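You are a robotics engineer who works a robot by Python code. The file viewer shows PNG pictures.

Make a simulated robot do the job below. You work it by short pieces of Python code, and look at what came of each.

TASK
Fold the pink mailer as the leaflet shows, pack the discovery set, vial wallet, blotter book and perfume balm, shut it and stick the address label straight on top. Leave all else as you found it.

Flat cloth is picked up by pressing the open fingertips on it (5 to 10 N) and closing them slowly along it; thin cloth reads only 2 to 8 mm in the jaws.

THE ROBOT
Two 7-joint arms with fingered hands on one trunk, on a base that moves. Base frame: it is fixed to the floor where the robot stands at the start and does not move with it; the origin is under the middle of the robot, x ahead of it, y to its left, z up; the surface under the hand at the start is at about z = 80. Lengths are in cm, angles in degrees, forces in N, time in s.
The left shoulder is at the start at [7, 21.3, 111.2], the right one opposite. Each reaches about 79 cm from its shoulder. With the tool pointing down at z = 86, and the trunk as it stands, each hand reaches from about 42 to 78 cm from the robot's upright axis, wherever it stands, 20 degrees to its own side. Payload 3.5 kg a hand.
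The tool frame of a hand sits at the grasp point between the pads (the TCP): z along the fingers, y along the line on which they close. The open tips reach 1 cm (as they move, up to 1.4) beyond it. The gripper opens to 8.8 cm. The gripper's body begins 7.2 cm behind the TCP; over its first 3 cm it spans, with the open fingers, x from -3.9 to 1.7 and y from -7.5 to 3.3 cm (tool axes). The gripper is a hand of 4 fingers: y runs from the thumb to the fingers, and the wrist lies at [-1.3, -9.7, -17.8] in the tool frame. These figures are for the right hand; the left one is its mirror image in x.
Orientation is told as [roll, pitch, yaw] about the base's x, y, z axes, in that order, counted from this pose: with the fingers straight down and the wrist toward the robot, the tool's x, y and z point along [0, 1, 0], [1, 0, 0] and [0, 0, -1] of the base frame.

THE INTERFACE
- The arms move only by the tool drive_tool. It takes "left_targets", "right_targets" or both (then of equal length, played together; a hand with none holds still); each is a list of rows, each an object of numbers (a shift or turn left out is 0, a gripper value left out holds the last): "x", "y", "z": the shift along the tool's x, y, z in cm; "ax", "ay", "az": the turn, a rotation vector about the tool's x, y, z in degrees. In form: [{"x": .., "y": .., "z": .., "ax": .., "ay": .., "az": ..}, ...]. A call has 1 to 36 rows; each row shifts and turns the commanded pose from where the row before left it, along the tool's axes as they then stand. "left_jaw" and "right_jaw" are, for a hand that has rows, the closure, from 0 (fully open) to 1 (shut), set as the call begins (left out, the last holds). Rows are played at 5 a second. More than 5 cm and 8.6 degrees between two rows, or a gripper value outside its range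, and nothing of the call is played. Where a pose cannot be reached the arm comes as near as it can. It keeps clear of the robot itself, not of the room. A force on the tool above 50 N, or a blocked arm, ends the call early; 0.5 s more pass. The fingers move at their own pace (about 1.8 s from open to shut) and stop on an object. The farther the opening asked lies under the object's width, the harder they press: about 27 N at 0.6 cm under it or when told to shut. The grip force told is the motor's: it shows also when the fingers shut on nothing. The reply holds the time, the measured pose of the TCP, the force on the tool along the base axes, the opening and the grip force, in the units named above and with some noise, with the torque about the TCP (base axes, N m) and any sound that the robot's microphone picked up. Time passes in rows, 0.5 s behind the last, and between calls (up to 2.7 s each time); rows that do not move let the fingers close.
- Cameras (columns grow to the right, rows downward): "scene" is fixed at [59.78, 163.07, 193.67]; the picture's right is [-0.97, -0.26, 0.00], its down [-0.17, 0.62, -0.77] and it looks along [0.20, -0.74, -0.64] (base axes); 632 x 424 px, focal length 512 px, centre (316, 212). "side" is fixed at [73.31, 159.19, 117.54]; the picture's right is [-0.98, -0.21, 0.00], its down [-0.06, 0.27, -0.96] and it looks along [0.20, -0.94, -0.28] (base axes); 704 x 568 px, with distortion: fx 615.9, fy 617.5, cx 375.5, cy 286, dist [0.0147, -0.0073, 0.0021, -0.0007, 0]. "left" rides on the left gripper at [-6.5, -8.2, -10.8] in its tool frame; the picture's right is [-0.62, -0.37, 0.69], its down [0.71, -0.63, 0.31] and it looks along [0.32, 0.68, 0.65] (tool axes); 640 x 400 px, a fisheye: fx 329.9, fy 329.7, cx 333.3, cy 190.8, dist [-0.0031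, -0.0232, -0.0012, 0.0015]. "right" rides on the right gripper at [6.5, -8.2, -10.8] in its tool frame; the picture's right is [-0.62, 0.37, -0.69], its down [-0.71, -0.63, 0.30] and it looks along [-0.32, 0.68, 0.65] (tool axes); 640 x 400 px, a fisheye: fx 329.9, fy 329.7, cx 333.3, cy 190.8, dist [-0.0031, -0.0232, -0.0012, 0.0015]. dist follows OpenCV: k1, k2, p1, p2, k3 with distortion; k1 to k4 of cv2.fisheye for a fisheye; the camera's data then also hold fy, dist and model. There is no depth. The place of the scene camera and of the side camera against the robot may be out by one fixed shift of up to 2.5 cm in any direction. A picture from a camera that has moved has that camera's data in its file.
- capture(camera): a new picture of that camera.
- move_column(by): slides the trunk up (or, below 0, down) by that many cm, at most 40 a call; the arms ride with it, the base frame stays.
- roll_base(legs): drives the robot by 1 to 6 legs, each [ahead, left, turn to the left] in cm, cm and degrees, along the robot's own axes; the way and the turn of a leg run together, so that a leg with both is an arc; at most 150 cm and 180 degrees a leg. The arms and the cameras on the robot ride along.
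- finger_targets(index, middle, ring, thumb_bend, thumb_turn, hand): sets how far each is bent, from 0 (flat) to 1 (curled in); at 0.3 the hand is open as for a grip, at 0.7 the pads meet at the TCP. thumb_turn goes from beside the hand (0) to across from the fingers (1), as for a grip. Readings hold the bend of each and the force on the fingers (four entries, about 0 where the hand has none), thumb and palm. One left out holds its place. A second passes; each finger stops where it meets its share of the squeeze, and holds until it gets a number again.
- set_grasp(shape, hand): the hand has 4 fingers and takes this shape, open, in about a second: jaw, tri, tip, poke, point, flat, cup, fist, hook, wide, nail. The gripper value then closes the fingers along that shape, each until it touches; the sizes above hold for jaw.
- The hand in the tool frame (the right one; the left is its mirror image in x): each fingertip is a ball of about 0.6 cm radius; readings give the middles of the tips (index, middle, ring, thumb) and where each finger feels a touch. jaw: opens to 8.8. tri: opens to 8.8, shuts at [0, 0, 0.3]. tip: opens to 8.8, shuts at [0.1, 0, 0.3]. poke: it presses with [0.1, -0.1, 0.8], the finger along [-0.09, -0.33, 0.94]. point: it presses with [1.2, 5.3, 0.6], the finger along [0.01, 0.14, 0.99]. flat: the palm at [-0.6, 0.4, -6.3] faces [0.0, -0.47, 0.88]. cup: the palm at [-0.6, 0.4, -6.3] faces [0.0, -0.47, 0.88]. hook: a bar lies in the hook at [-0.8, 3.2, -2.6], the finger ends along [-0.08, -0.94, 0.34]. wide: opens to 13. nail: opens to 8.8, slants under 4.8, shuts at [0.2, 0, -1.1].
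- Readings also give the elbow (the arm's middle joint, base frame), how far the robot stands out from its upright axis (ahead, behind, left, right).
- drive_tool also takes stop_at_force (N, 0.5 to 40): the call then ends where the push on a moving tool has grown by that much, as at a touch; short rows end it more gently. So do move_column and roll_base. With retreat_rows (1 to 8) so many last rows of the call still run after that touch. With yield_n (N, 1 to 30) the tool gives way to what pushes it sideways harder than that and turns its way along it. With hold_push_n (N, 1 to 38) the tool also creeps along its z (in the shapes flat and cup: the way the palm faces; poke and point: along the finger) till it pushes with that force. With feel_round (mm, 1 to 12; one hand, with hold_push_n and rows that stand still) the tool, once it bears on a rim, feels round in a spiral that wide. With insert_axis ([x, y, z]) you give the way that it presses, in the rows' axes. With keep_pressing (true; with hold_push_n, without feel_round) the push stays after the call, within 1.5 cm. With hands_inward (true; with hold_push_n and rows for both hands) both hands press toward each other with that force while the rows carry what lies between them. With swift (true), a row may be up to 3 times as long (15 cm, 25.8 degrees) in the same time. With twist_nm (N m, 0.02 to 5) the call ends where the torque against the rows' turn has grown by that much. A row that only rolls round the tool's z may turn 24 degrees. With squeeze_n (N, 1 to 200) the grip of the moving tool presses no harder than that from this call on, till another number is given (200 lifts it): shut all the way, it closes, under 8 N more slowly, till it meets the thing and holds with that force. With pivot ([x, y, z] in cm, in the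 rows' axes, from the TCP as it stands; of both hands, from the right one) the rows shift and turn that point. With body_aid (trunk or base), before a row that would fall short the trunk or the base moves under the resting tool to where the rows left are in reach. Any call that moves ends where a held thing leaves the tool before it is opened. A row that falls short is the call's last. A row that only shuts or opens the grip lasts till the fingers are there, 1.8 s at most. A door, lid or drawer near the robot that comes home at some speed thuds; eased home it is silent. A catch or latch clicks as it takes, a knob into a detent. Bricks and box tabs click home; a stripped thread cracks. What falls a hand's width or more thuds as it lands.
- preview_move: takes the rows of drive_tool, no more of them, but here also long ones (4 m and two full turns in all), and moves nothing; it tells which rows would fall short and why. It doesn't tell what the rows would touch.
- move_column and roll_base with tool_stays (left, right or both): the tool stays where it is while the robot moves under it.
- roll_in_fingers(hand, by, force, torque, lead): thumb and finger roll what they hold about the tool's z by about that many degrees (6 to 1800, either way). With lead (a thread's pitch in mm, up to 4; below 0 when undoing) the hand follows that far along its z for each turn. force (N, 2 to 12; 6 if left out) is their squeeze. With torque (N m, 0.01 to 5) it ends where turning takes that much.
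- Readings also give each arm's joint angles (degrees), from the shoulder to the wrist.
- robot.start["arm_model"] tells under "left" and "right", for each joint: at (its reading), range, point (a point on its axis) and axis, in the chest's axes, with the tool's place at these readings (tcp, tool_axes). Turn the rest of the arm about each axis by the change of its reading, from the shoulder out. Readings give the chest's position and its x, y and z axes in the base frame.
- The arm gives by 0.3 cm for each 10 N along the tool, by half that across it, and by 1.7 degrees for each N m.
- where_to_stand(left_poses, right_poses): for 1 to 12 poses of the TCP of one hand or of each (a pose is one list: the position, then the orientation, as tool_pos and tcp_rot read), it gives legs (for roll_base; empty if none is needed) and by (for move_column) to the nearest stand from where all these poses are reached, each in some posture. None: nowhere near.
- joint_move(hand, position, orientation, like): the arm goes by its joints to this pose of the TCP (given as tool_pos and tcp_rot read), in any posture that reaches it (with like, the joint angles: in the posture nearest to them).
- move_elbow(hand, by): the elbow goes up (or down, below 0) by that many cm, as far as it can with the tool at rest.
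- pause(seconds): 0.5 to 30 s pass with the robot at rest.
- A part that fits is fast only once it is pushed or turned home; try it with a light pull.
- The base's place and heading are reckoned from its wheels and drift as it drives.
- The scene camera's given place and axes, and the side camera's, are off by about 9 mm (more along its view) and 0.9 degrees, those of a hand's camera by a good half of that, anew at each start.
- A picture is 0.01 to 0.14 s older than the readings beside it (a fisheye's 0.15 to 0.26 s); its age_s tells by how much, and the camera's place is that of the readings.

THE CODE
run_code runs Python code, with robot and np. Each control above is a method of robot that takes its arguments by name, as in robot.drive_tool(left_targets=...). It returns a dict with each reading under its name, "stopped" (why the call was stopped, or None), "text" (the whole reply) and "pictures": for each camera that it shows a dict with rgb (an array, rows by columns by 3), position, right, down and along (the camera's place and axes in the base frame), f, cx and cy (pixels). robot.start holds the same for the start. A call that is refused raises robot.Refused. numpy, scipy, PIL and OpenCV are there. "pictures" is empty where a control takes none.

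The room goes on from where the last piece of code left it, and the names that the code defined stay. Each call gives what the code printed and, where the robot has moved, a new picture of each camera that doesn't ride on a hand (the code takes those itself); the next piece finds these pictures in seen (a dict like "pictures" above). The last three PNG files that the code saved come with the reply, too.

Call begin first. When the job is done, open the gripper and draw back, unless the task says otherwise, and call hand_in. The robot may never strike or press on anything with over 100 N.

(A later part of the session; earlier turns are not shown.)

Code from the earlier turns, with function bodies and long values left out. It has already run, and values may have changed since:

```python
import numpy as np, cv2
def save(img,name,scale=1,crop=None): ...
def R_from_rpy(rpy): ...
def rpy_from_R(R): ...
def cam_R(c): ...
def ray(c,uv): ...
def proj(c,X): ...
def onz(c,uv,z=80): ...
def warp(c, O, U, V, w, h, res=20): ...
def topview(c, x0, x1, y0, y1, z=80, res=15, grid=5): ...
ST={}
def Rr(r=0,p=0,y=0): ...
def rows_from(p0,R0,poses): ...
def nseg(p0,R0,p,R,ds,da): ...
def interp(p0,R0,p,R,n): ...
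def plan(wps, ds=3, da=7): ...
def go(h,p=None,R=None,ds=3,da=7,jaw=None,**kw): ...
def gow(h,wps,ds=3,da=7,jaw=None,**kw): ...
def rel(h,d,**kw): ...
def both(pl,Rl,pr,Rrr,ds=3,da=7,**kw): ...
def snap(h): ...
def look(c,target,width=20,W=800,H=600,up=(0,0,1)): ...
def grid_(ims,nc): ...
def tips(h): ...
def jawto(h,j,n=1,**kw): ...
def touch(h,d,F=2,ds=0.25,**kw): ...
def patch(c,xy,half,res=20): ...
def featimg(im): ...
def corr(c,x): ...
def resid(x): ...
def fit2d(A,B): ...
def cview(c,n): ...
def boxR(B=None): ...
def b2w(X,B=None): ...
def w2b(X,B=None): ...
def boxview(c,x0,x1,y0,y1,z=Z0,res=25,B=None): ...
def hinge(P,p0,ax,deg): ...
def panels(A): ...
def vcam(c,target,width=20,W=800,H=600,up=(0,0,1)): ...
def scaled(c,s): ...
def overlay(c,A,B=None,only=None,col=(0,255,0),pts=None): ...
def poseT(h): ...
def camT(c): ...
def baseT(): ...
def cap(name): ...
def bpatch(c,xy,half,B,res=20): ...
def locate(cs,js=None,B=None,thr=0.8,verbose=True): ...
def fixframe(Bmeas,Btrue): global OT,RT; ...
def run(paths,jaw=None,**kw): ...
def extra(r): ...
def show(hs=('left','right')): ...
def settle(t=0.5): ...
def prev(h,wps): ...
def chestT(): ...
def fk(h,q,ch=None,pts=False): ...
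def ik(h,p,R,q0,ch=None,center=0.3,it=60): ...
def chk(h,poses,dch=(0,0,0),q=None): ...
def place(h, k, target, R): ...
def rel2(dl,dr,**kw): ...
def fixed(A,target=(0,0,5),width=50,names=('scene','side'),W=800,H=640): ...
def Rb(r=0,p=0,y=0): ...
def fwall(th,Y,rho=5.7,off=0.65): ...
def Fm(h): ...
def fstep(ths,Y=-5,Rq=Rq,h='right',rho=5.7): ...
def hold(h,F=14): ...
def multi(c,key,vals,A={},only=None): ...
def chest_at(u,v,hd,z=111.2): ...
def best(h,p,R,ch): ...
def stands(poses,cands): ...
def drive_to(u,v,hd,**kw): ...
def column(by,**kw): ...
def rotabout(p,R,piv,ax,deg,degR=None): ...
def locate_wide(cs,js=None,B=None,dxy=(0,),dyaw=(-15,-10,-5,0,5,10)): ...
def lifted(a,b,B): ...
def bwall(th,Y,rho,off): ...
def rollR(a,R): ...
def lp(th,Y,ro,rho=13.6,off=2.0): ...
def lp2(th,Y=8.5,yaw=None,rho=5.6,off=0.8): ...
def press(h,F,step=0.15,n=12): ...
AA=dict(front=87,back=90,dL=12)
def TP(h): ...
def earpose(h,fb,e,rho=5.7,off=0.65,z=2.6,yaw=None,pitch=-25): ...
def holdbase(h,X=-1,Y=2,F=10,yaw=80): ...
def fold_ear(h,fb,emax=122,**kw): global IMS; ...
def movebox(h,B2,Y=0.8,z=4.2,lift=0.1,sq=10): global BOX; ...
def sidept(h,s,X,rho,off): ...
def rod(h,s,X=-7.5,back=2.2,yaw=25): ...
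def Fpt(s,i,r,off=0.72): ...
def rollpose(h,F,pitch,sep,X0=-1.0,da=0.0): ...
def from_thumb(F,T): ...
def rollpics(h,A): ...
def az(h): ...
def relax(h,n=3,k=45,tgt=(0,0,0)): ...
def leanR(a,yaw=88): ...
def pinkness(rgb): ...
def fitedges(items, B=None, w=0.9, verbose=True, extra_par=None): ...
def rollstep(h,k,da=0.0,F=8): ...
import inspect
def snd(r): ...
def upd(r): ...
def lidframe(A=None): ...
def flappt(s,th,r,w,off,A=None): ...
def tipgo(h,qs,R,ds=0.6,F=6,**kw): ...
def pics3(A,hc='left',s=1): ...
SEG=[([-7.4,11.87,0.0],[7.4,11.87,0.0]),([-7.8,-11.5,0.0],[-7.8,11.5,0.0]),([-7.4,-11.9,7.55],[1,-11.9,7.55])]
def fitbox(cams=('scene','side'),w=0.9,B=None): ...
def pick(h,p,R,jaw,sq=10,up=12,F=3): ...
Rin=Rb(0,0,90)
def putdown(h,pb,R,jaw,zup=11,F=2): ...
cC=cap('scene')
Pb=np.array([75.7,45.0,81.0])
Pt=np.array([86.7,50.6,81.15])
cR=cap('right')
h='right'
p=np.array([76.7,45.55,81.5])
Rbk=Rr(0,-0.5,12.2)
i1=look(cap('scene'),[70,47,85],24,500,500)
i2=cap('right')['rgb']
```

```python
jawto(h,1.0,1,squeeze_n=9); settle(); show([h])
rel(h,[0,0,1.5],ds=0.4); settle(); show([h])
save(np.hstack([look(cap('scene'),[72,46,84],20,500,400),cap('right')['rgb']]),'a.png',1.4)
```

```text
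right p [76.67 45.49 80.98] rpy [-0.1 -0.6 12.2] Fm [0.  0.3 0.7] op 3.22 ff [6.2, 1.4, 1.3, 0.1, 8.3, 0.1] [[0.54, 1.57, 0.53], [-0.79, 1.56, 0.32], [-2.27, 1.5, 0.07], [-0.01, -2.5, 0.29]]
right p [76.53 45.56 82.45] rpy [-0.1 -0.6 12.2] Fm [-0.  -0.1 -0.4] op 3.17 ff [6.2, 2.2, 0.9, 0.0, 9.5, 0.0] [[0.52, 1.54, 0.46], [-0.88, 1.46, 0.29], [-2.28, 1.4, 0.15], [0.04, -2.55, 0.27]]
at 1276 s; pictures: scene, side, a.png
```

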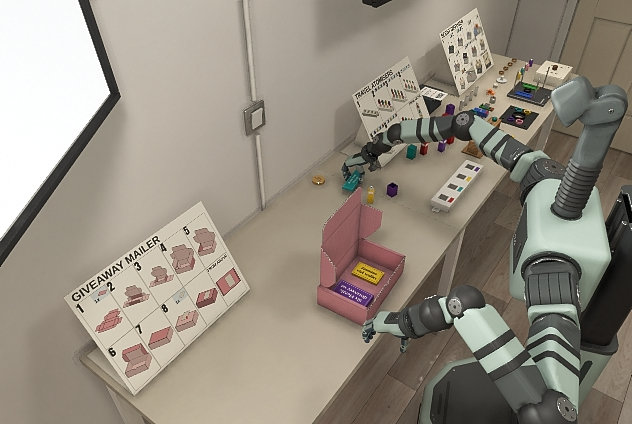

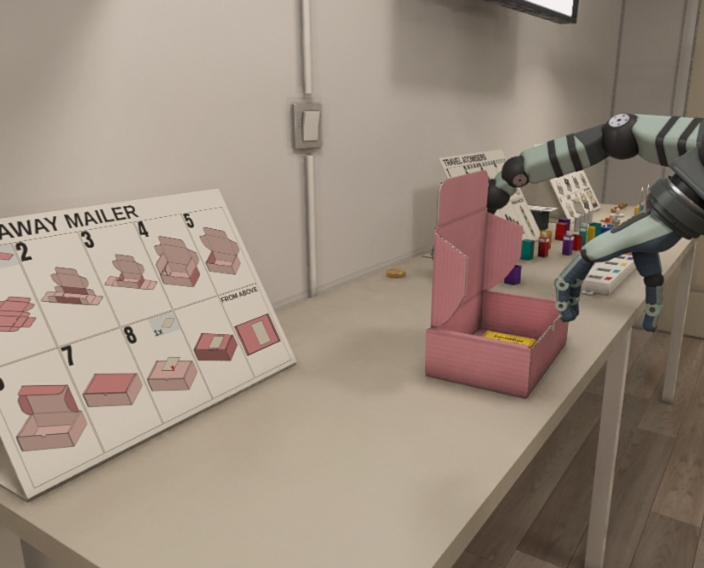

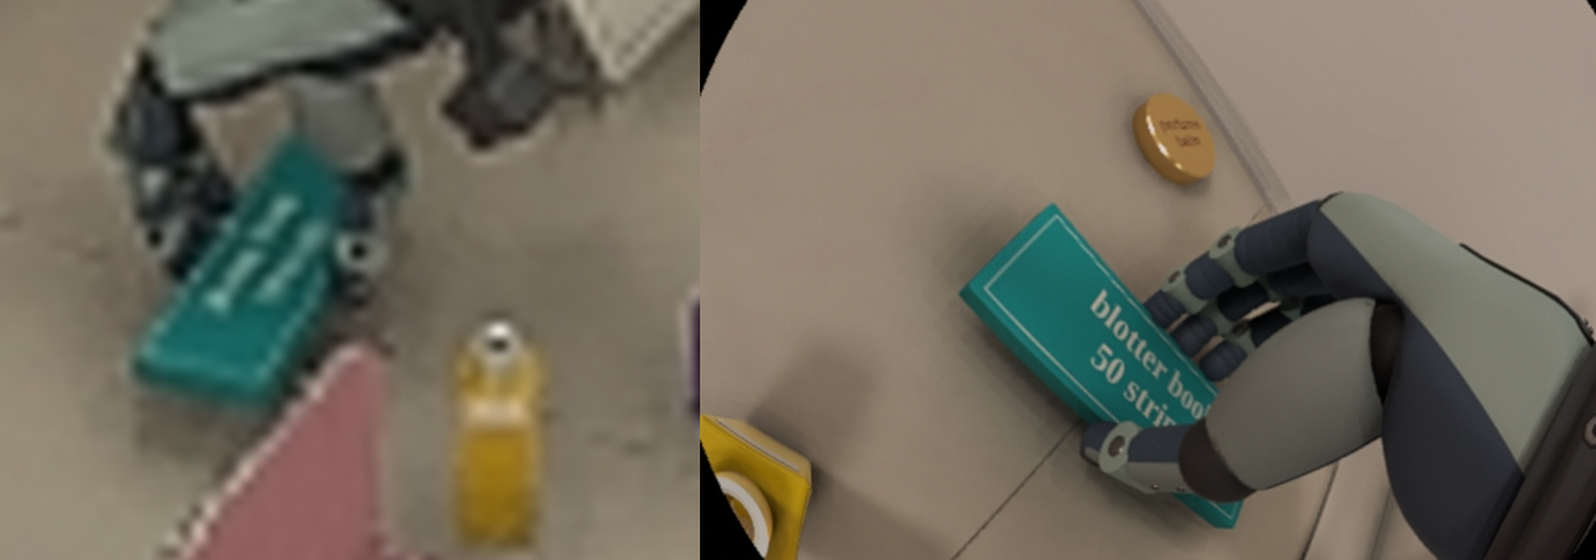

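```python
rel(h,[0,0,13],ds=2)
wp=[(np.array([58,46,95.]),Rr(0,0,50)),(b2w([-4,-30,14]),Rb(0,0,85)),(b2w([-6.5,-20,12.5]),Rin),(b2w([-6.5,3,11.5]),Rin),(b2w([0,4.8,11]),Rin)]
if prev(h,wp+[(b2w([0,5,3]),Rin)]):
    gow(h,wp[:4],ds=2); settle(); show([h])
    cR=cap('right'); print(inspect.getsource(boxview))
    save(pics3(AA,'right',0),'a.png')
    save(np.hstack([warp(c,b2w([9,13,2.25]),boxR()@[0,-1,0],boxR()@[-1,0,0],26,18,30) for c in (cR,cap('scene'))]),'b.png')
```

```text
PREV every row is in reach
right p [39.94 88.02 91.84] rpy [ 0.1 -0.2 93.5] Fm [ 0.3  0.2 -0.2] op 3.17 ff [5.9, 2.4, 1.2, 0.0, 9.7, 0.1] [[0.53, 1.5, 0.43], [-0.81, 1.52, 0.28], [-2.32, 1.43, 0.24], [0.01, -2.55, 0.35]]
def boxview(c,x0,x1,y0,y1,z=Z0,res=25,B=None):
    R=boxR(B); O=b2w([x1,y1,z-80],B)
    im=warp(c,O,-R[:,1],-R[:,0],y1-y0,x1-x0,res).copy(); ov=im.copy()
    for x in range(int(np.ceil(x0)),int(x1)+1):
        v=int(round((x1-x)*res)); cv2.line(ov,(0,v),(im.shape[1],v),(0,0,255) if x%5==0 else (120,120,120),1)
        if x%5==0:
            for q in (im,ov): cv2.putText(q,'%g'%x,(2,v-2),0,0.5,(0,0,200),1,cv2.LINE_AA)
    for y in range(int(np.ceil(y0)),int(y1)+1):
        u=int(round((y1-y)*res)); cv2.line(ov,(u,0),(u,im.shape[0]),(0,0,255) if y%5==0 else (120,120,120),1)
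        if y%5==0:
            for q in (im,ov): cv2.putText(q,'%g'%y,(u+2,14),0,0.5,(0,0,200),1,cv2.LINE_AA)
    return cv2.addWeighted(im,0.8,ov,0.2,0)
at 1288 s; pictures: scene, side, a.png, b.png
```

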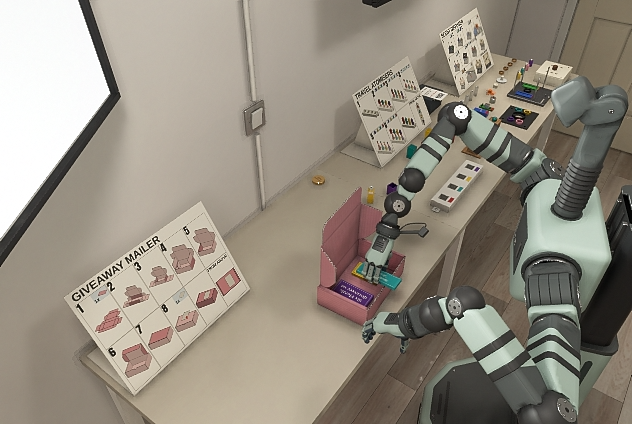

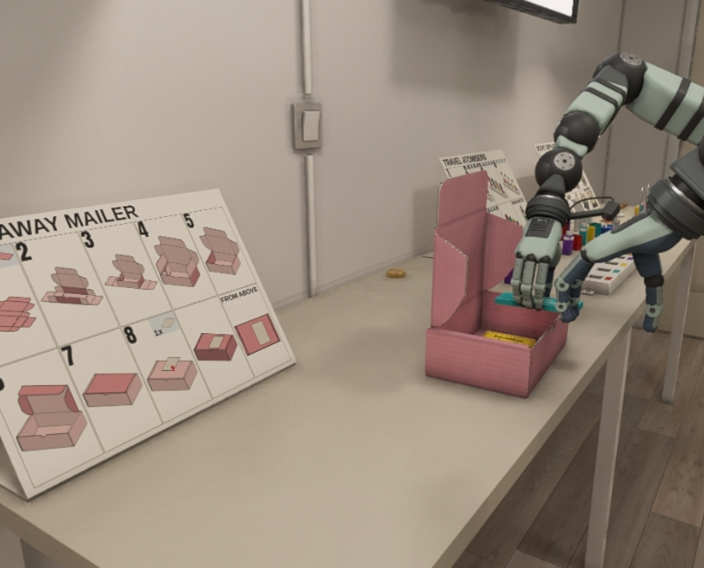

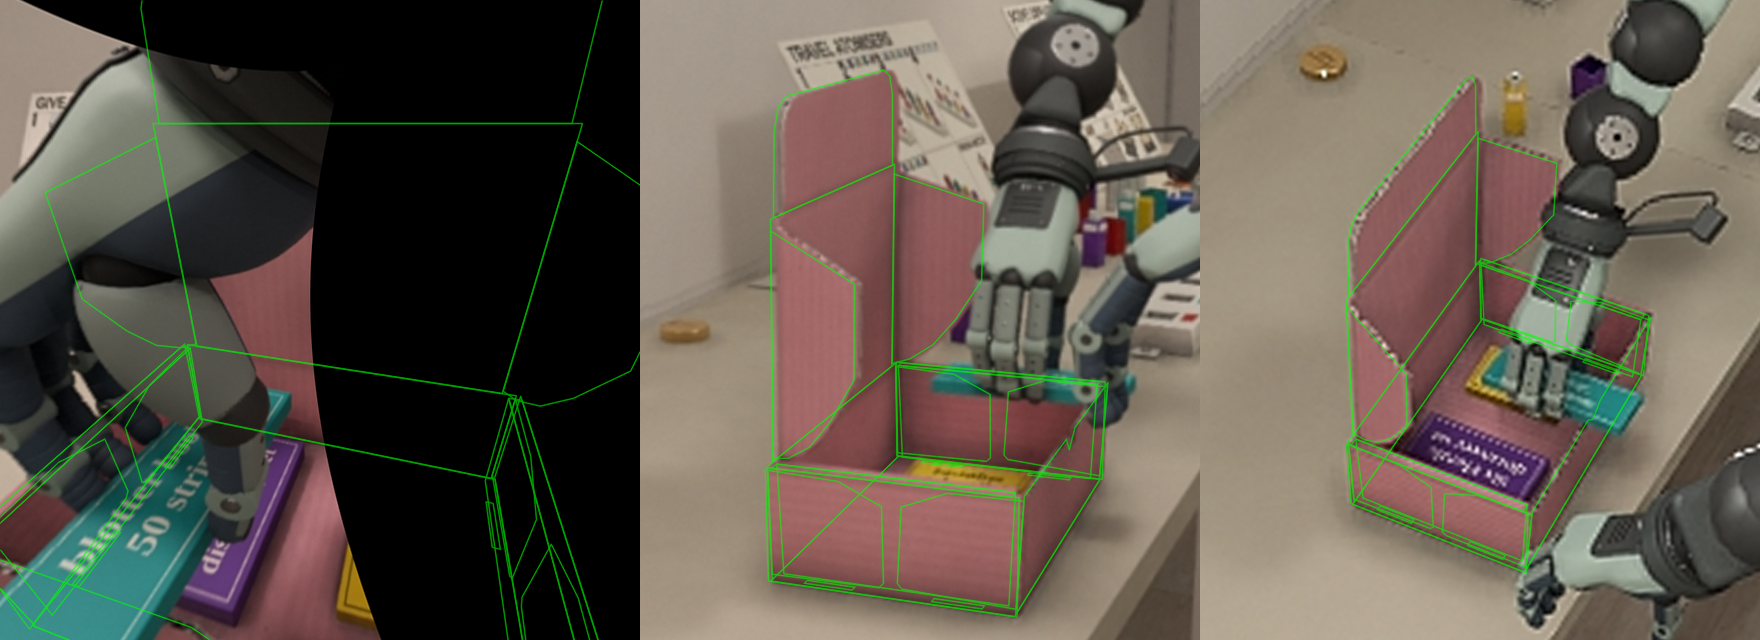

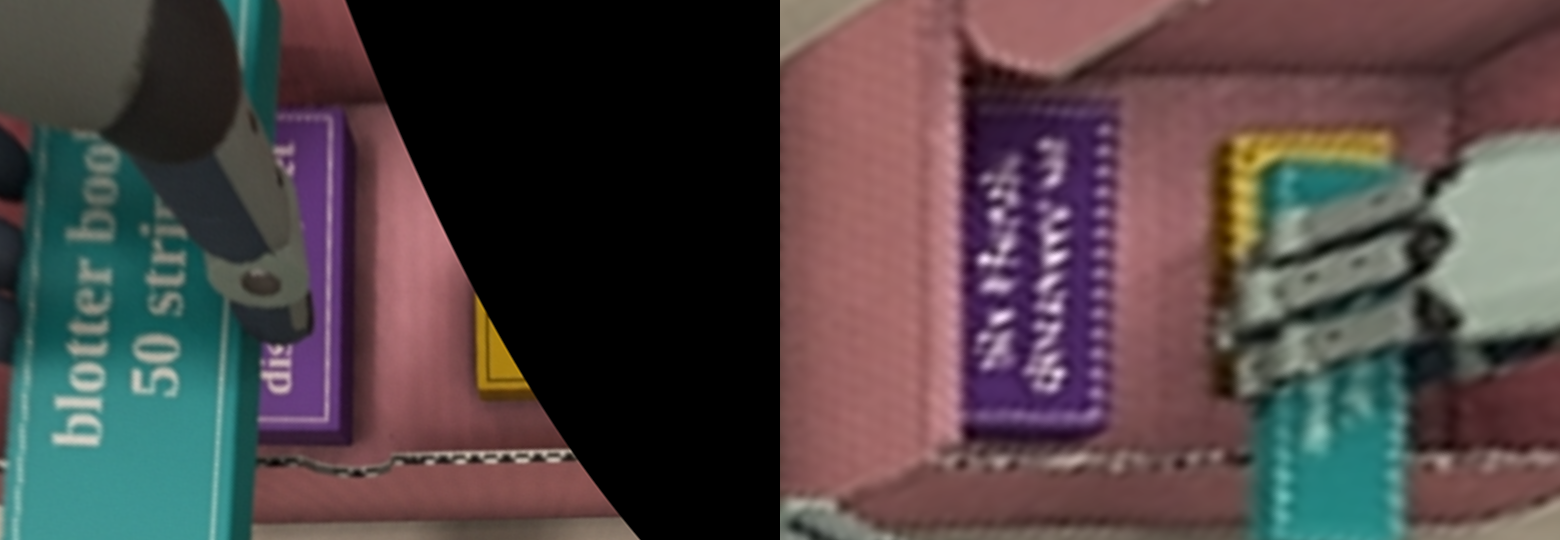

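```python
gow(h,[(b2w([0.1,4.9,11]),Rin)],ds=2)
putdown(h,[0.1,4.9,3.2],Rin,0.40,F=1.5)
gow(h,[(b2w([-6,0,13]),Rin)],ds=2); settle()
save(pics3(AA,'right',0),'a.png')
```

```text
>> stopped in row 9 (right hand): the force on the tool changed by as much as was asked; the commanded pose now lies on the row's line, as far along as the tool got
right p [46.51 90.22 82.94] rpy [ 0.   0.3 93. ] Fm [-0.1  0.3  0.2] op 3.16 ff [5.5, 2.4, 2.3, 0.0, 9.9, 0.0] [[0.44, 1.53, 0.34], [-0.96, 1.59, 0.31], [-2.23, 1.38, 0.12], [0.0, -2.51, 0.25]]
right p [46.5  90.22 82.94] rpy [ 0.1  0.3 93. ] Fm [-0.2  0.3  0. ] op 5.41 ff [0.1, 0.0, 0.1, 0.0, 0.0, 0.0]
at 1303 s; pictures: scene, side, a.png
```

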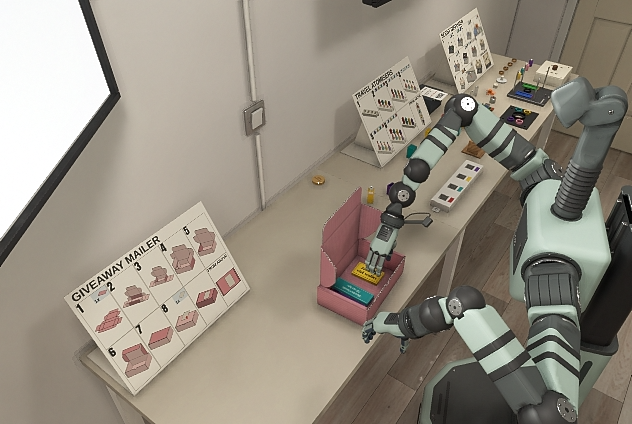

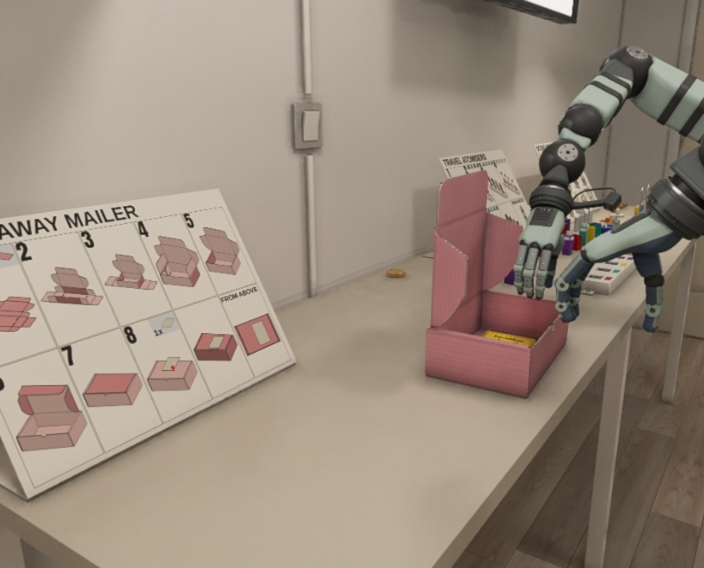

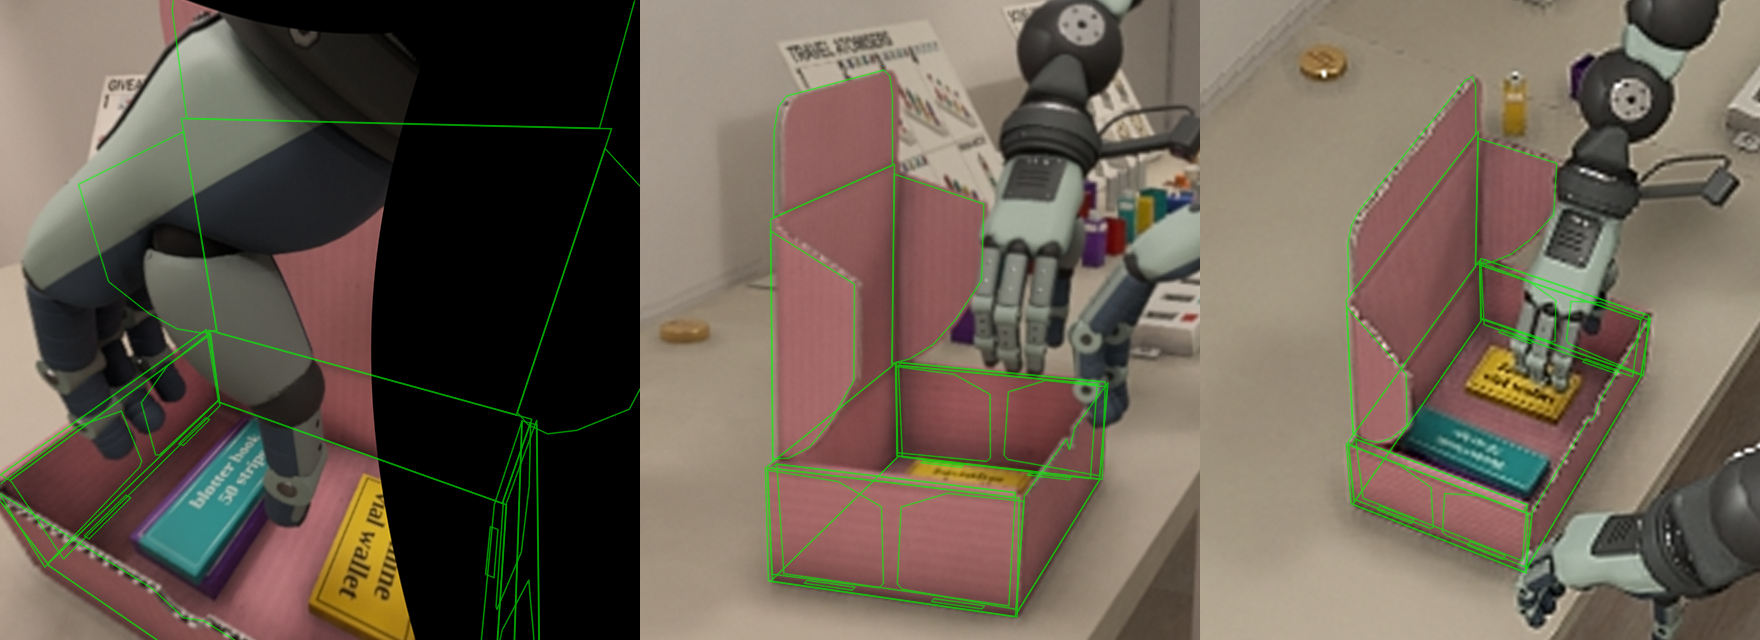

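```python
gow(h,[(b2w([-6.5,-20,14]),Rin),(b2w([-3,-32,16]),Rb(0,0,70)),(np.array([62,47,96.]),Rr(0,0,35))],ds=3,jaw=0.33)
stands([('right',Pt,Rr(0,0,y)) for y in (0,20,40,60)]+[('right',Pt+[-2,0,13],Rr(0,0,30)),('right',np.array([62,47,96.]),Rr(0,0,35))],[(0,56,58),(1,56,55),(1,54,60),(1,58,60)])
r=drive_to(1,56,57,tool_stays='right'); show()
if prev(h,[(Pt+[-4,0,12],Rr(0,0,30))]):
    gow(h,[(Pt+[-4,0,12],Rr(0,0,30))],ds=2); settle(); show([h])
cR=cap('right')
save(np.hstack([topview(cR,78,98,42,60,81.4,34),topview(cap('scene'),78,98,42,60,81.4,34)]),'a.png'); save(cR['rgb'],'b.png',1.5)
```

```text
(0, 56, 58)  r:40 r:34 r:X1 r:X5 r:20 r:14
(1, 56, 55)  r:44 r:39 r: 9 r:X4 r:27 r:19
(1, 54, 60)  r:47 r:43 r:22 r:X4 r:14 r:14
(1, 58, 60)  r:47 r:40 r: 9 r:X4 r:22 r:13
  >> cut short: leg 2
base [ 1.23 55.85 37.19]
left p [ 12.5  105.43  97.98] rpy [ 0.   0.  21.2] F [-1.  -0.3  0.9] op 6.41 ff [0.1, 0.0, 0.0, 0.0, 0.0, 0.0] 
right p [61.89 47.3  96.09] rpy [ 0.2  0.  35.5] F [0.  0.2 1.2] op 6.04 ff [0.1, 0.0, 0.0, 0.0, 0.1, 0.0] 
PREV every row is in reach
right p [82.64 50.65 93.08] rpy [-0.1 -0.2 30.1] Fm [0.1 0.3 0.1] op 6.04 ff [0.0, 0.0, 0.1, 0.0, 0.0, 0.0]
at 1317 s; pictures: scene, side, a.png, b.png
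```

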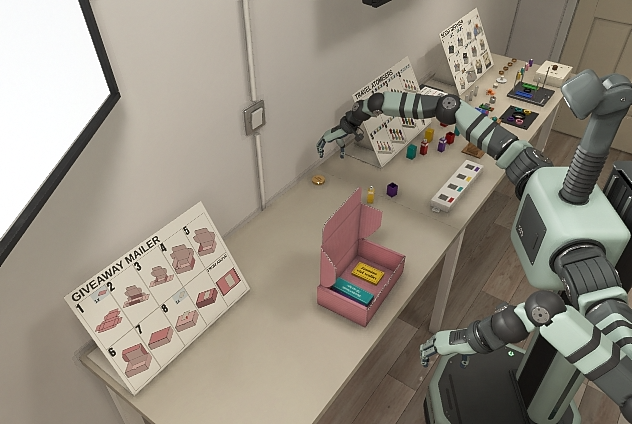

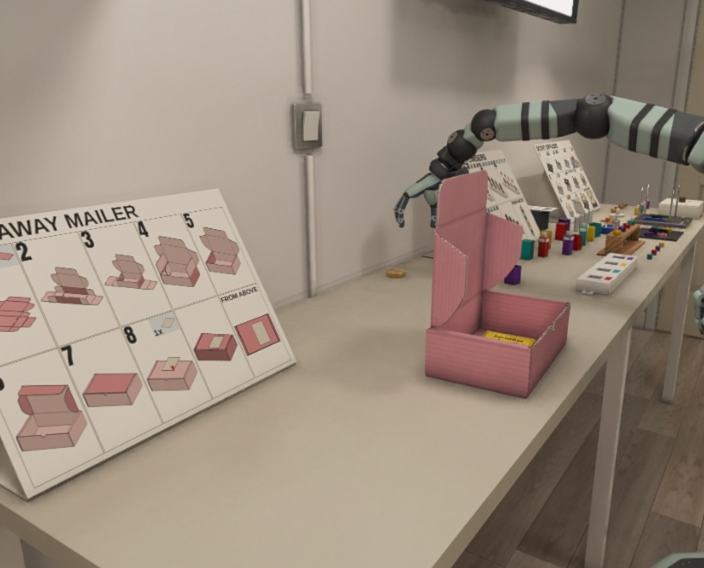

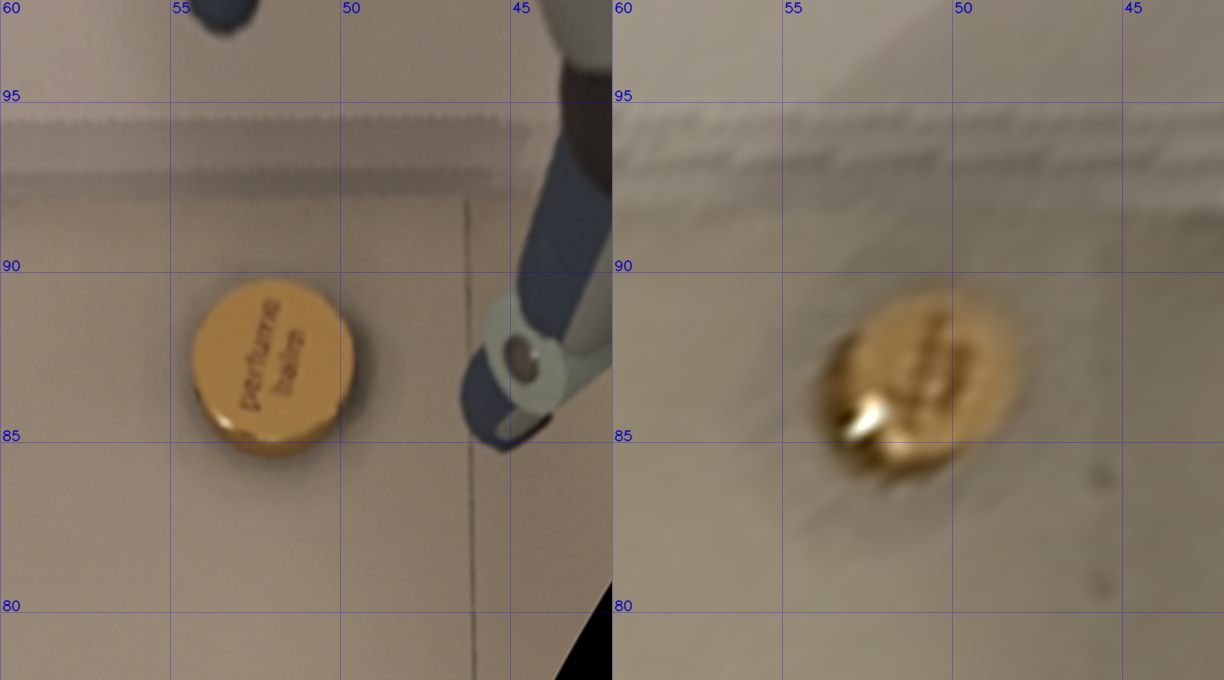

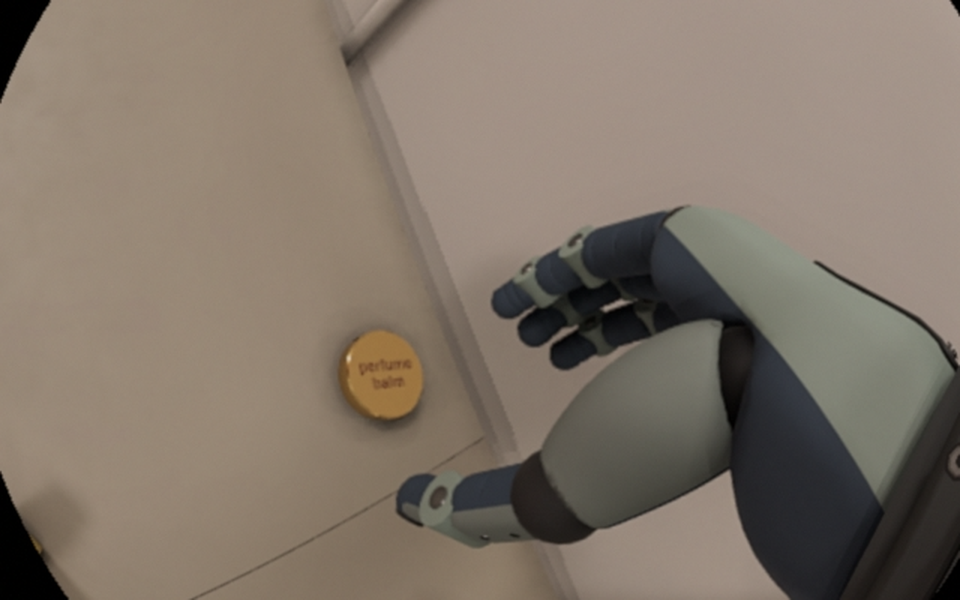

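```python
print([l for l in r['text'].split('\n') if not l.startswith(('left_','right_'))], r.get('stopped'))
Pt=np.array([87.15,52.0,81.15])
for y in (0,10,20): prev(h,[(Pt+[0,0,6],Rr(0,0,y)),(Pt,Rr(0,0,y))])
print(ST['chest position'],ST['right_joint angles'])
```

```text
['time: 1312.7', 'trunk travel left (down, up): [-67.0, 17.0]', 'robot x, y, heading: [21.45, 51.85, 16.4]', 'stands out: [49.1, 26.5, 57.3, 57.0]', 'chest position: [21.52, 52.1, 110.55]', 'chest axes: [[0.9586, 0.2847, -0.0017], [-0.2847, 0.9586, 0.0003], [0.0017, 0.0002, 1.0]]', 'cut short: leg 2'] None
PREV right hand would fall short: row 3 (row 3: the arm is stretched; short by 2.0 cm and 0.0 degrees; the last pose is in reach with the trunk moved by -5.0 cm; with body_aid the robot looks for a place from which the rows are in reach)
PREV right hand would fall short: row 2 (row 2: the arm is stretched; short by 3.1 cm and 0.0 degrees; the last pose is in reach with the trunk moved by -5.0 cm; with body_aid the robot looks for a place from which the rows are in reach)
PREV right hand would fall short: row 1, 2 (row 1: the arm is stretched; short by 0.6 cm and 1.0 degrees; the last pose is in reach with the trunk moved by -10.0 cm; with body_aid the robot looks for a place from which the rows are in reach)
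[21.49, 52.17, 110.3] [116.3, 49.6, 38.0, 46.3, 36.2, -26.2, -68.5]
at 1317 s; pictures: scene, side
```

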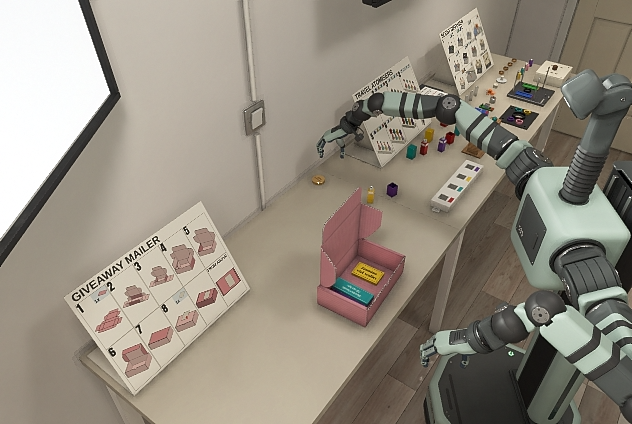

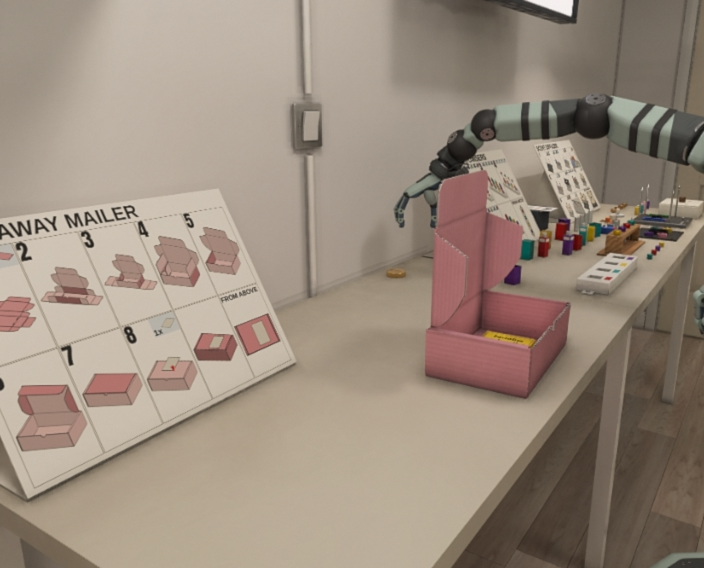

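```python
r=upd(robot.roll_base(legs=[[0,0,13]],tool_stays='right')); extra(r); print(baseT()); show()
Rt=Rr(0,0,12)
gow(h,[(np.array([84,52,89.]),Rt)],ds=1.5,jaw=0.28); settle(); show([h])
prev(h,[(Pt+[0,0,5],Rt),(Pt,Rt)])
cR=cap('right')
save(np.hstack([topview(cR,78,98,42,60,81.4,34),topview(cap('scene'),78,98,42,60,81.4,34)]),'a.png')
```

```text
[ 0.89 55.98 50.49]
left p [  1.02 106.83  97.98] rpy [-0.1  0.1 34.3] F [0.7 0.3 0. ] op 6.41 ff [0.1, 0.0, 0.0, 0.1, 0.1, 0.0] 
right p [82.72 51.05 92.88] rpy [ 0.2  0.1 30.3] F [-0.9 -0.   0.3] op 6.04 ff [0.0, 0.1, 0.0, 0.0, 0.0, 0.1] 
right p [84.04 51.81 89.14] rpy [-0.1 -0.1 11.9] Fm [-0.   0.1  0.6] op 6.44 ff [0.1, 0.0, 0.0, 0.0, 0.0, 0.1] 
PREV every row is in reach
at 1321 s; pictures: scene, side, a.png
```

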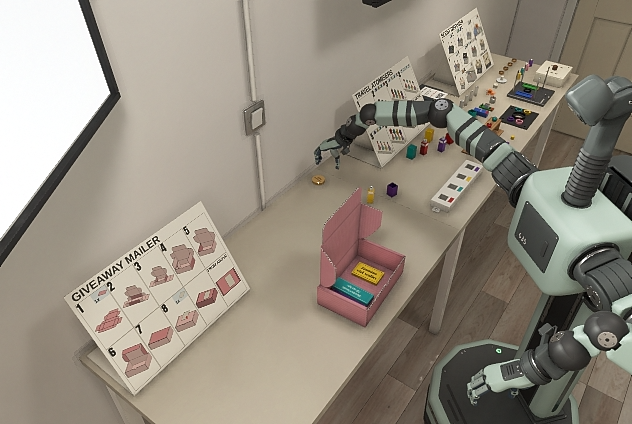

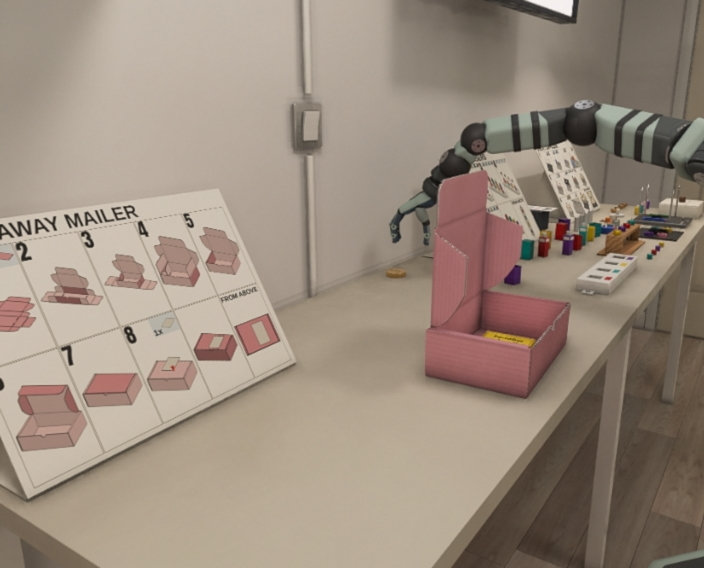

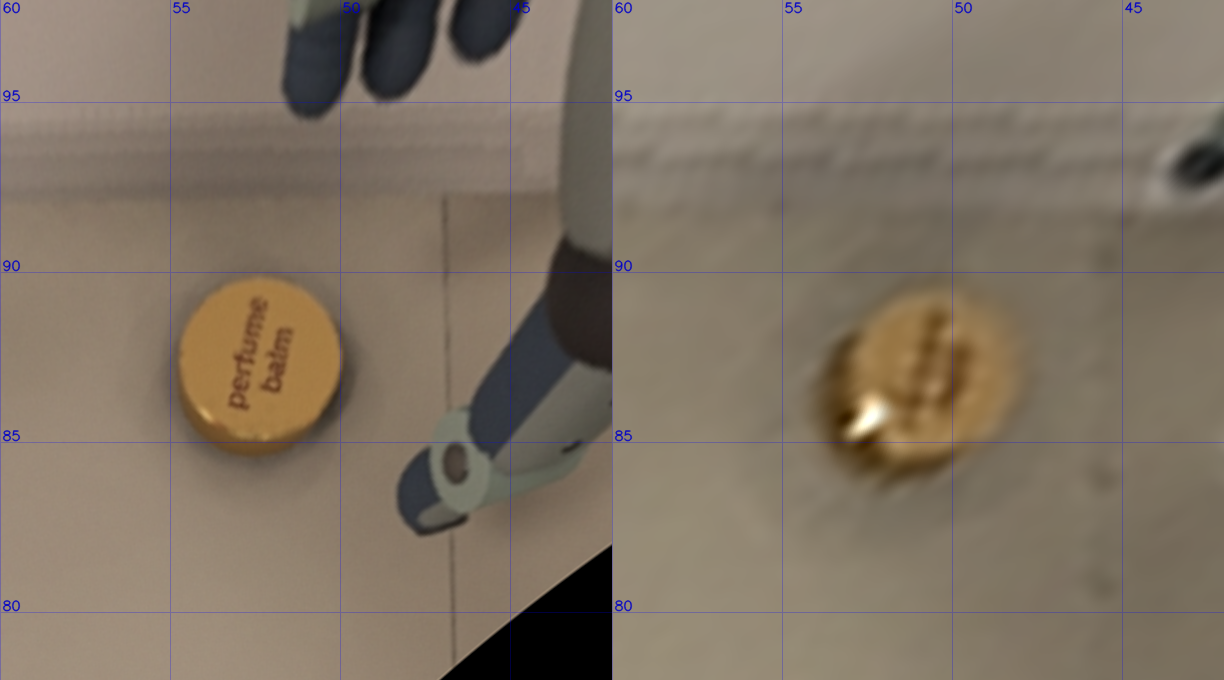

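```python
pick(h,[87.1,52.45,81.12],Rt,0.26,sq=9,up=5)
save(np.hstack([look(cap('scene'),[86,51,84],20,500,400),cap('right')['rgb'],look(cap('side'),[86,51,84],20,400,400)]),'a.png',1.2)
```

```text
right p [87.1  52.43 81.09] rpy [-0.1 -0.1 11.9] Fm [ 0.   0.3 -0.3] op 6.61 ff [0.0, 0.0, 0.0, 0.0, 0.0, 0.1] 
right p [87.09 52.44 81.08] rpy [-0.1 -0.1 11.9] Fm [-0.2 -0.4  0.1] op 4.02 ff [5.2, 3.5, 0.0, 0.0, 8.4, 0.1] [[0.41, 2.23, 0.35], [-0.88, 2.07, 0.31], None, [0.03, -2.34, 0.22]]
right p [87.   52.56 82.68] rpy [-0.1 -0.1 11.9] Fm [ 0.3  0.1 -0.1] op 3.98 ff [5.2, 3.8, 0.0, 0.0, 8.6, 0.1] [[0.39, 2.18, 0.26], [-0.87, 2.11, 0.38], None, [0.07, -2.48, 0.18]]
right p [87.11 52.62 86.11] rpy [-0.1 -0.1 11.9] Fm [ 0.2  0.3 -0.2] op 3.98 ff [5.2, 3.9, 0.1, 0.0, 8.6, 0.0] [[0.4, 2.18, 0.34], [-0.73, 2.09, 0.48], None, [0.13, -2.51, 0.21]]
at 1330 s; pictures: scene, side, a.png
```

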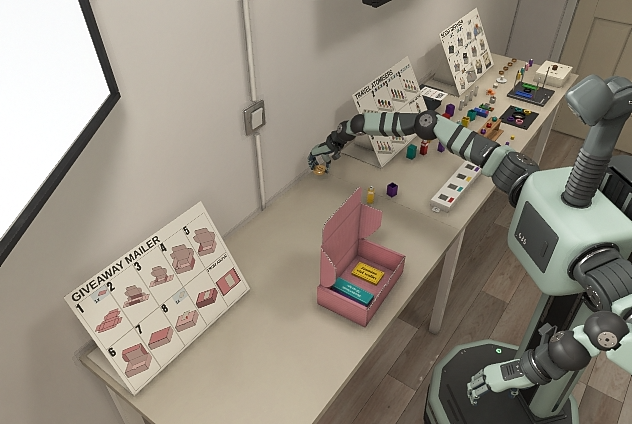

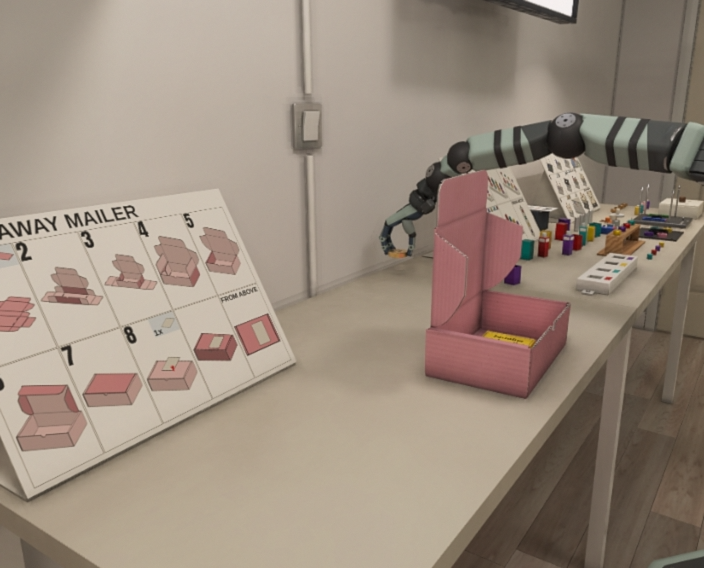

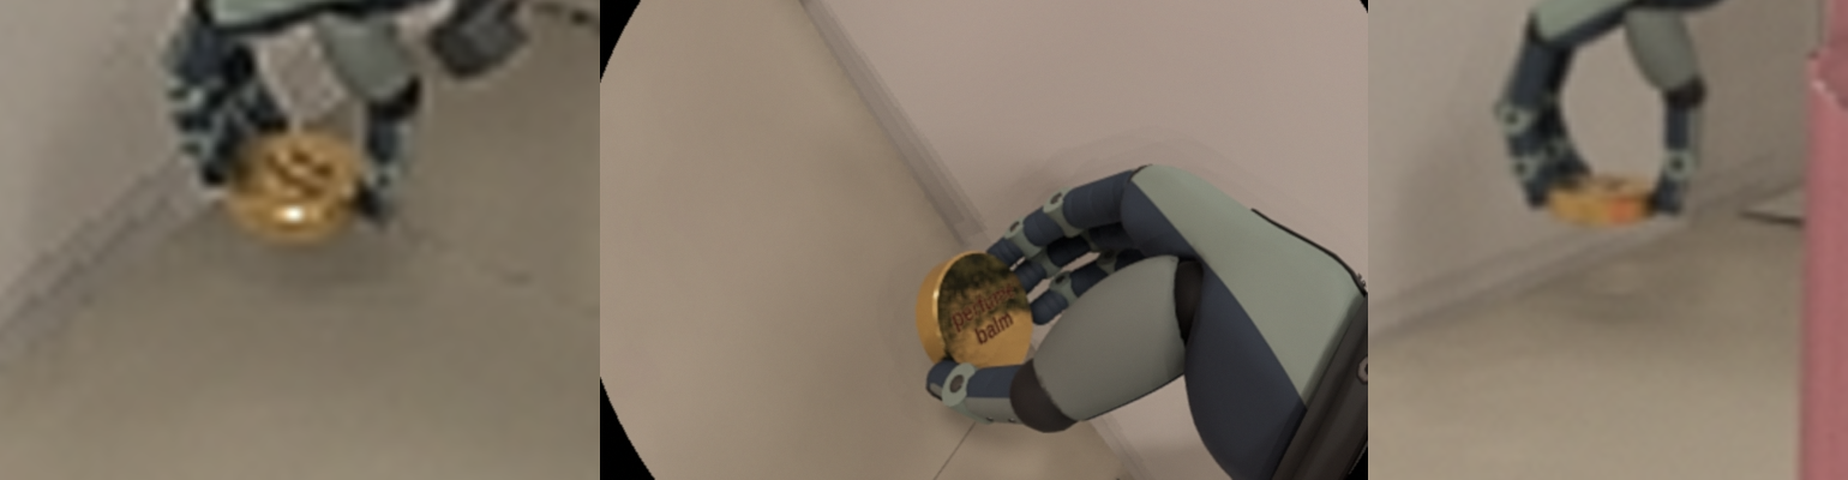

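```python
gow(h,[(np.array([85,52,97.]),Rt),(np.array([70,50,98.]),Rr(0,0,30))],ds=2.5)
r=upd(robot.roll_base(legs=[[0,0,-20]])); extra(r); drive_to(-7,80,5); show()
Rq=Rb(0,0,8)
wp=[(b2w([-9,-22,15]),Rb(0,0,40)),(b2w([-7,-12,14]),Rb(0,0,20))]
if prev(h,wp+[(b2w([0,-5.4,11]),Rq),(b2w([0,-5.4,2.5]),Rq)]): gow(h,wp,ds=2.5)
gow('left',[(b2w([-8,26,16]),Rb(0,0,-45))]); settle(); show()
BOX=fitbox()
cR=cap('right'); cL=cap('left')
save(np.hstack([overlay(vcam(cR,b2w([0,0,6]),36,800,700),AA),overlay(vcam(cL,b2w([0,0,6]),36,800,700),AA)]),'a.png')
```

```text
base [-7.8  80.19  4.09]
left p [ 29.22 115.44  97.97] rpy [  0.    0.2 -12. ] F [-1.2 -0.  -0.2] op 6.41 ff [0.0, 0.0, 0.0, 0.0, 0.1, 0.0] 
right p [35.82 26.12 98.21] rpy [  0.3   0.  -15.9] F [ 0.2 -1.  -0.7] op 3.94 ff [4.7, 3.8, 0.0, 0.0, 8.3, 0.0] [[0.48, 2.18, 0.32], [-0.82, 2.12, 0.29], None, [0.16, -2.58, 0.33]]
PREV every row is in reach
left p [ 37.22 110.81  96.11] rpy [  0.1   0.1 -41.6] Fm [0. 0. 0.] op 6.41 ff [0.0, 0.1, 0.0, 0.0, 0.1, 0.1] 
right p [40.24 72.96 93.82] rpy [-0.1 -0.1 23.4] Fm [-0.   0.1 -0.4] op 3.92 ff [4.7, 3.6, 0.1, 0.0, 8.3, 0.1] [[0.54, 2.21, 0.28], [-0.85, 2.12, 0.28], None, [0.18, -2.42, 0.21]]
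fit [46.69 85.16  3.31] n 94 med 0.051
at 1348 s; pictures: scene, side, a.png
```

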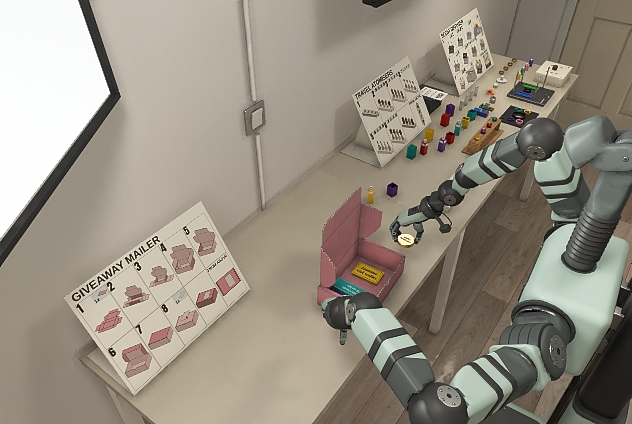

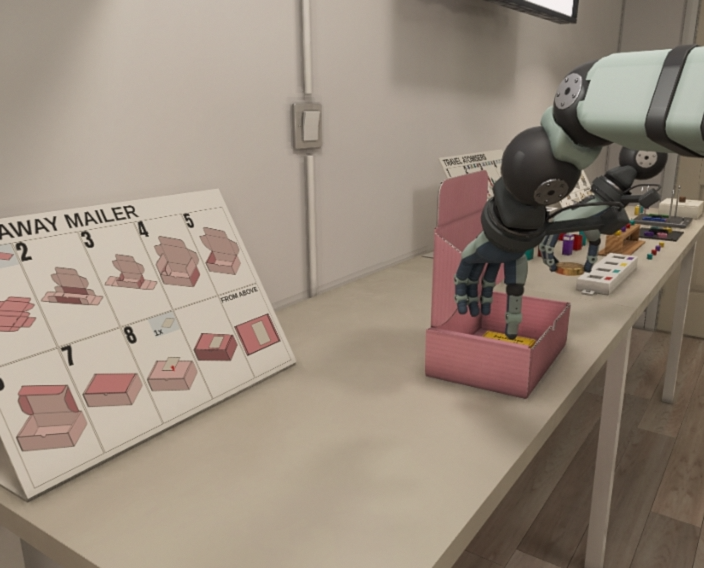

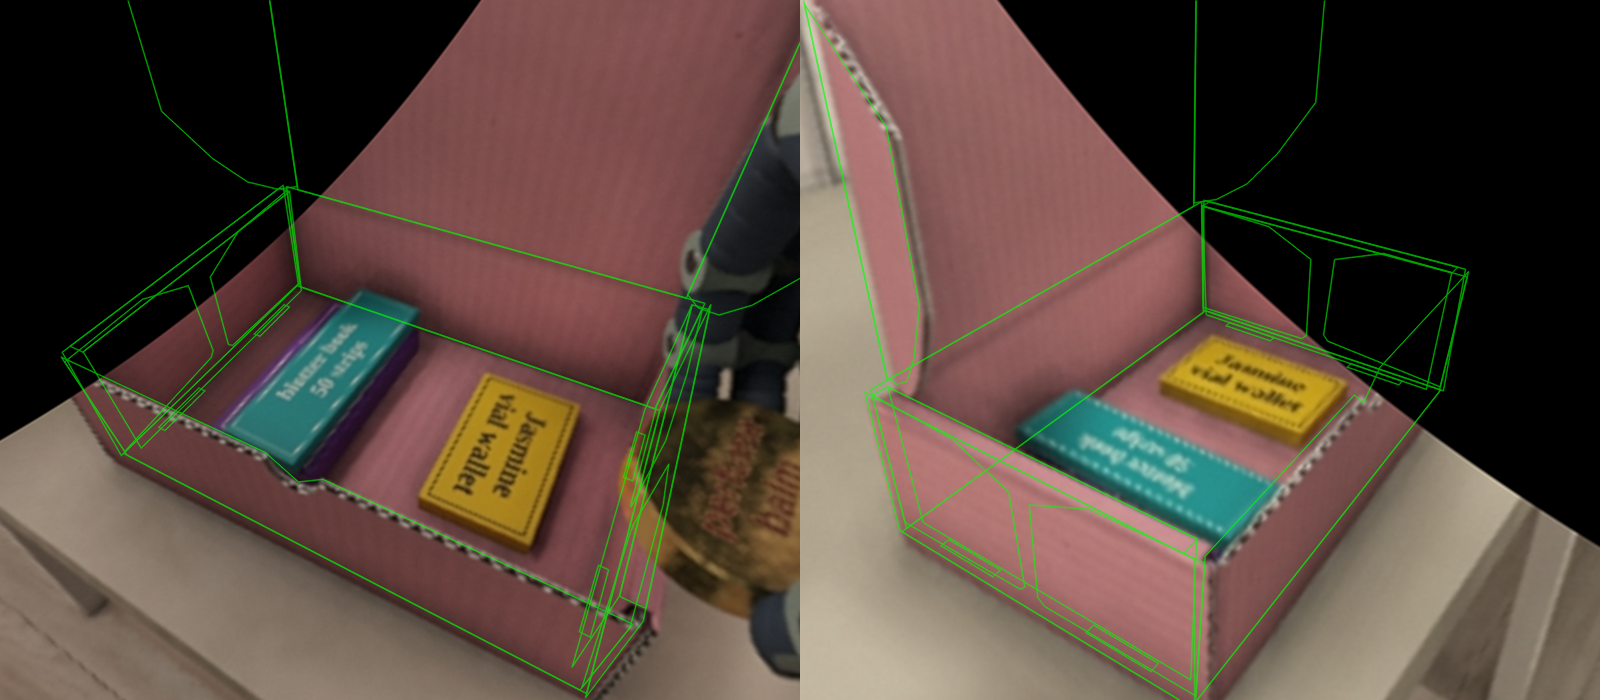

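```python
Bm=fitedges([(cL,[SEG[0],SEG[1]]),(cR,[SEG[1]])])
fixframe(Bm,BOX)
cR=cap('right'); save(boxview(cR,-8,8,-12,12,81.6,30),'b.png')
Rq=Rb(0,0,8)
gow(h,[(b2w([-4,-5.0,12.5]),Rq),(b2w([0.3,-5.2,11]),Rq)],ds=2); settle(); show([h])
save(pics3(AA,'right',0),'a.png')
```

```text
fit [46.41 85.24  4.16] n 81 med 0.042
frame fixed by [ 0.28 -0.08 -0.84]
right p [47.25 80.01 91.  ] rpy [-0.1  0.2 11.6] Fm [-0.1 -0.  -0.5] op 3.92 ff [4.5, 4.0, 0.0, 0.0, 8.4, 0.1] [[0.55, 2.14, 0.24], [-0.87, 2.1, 0.29], None, [0.04, -2.42, 0.2]]
at 1350 s; pictures: scene, side, b.png, a.png
```

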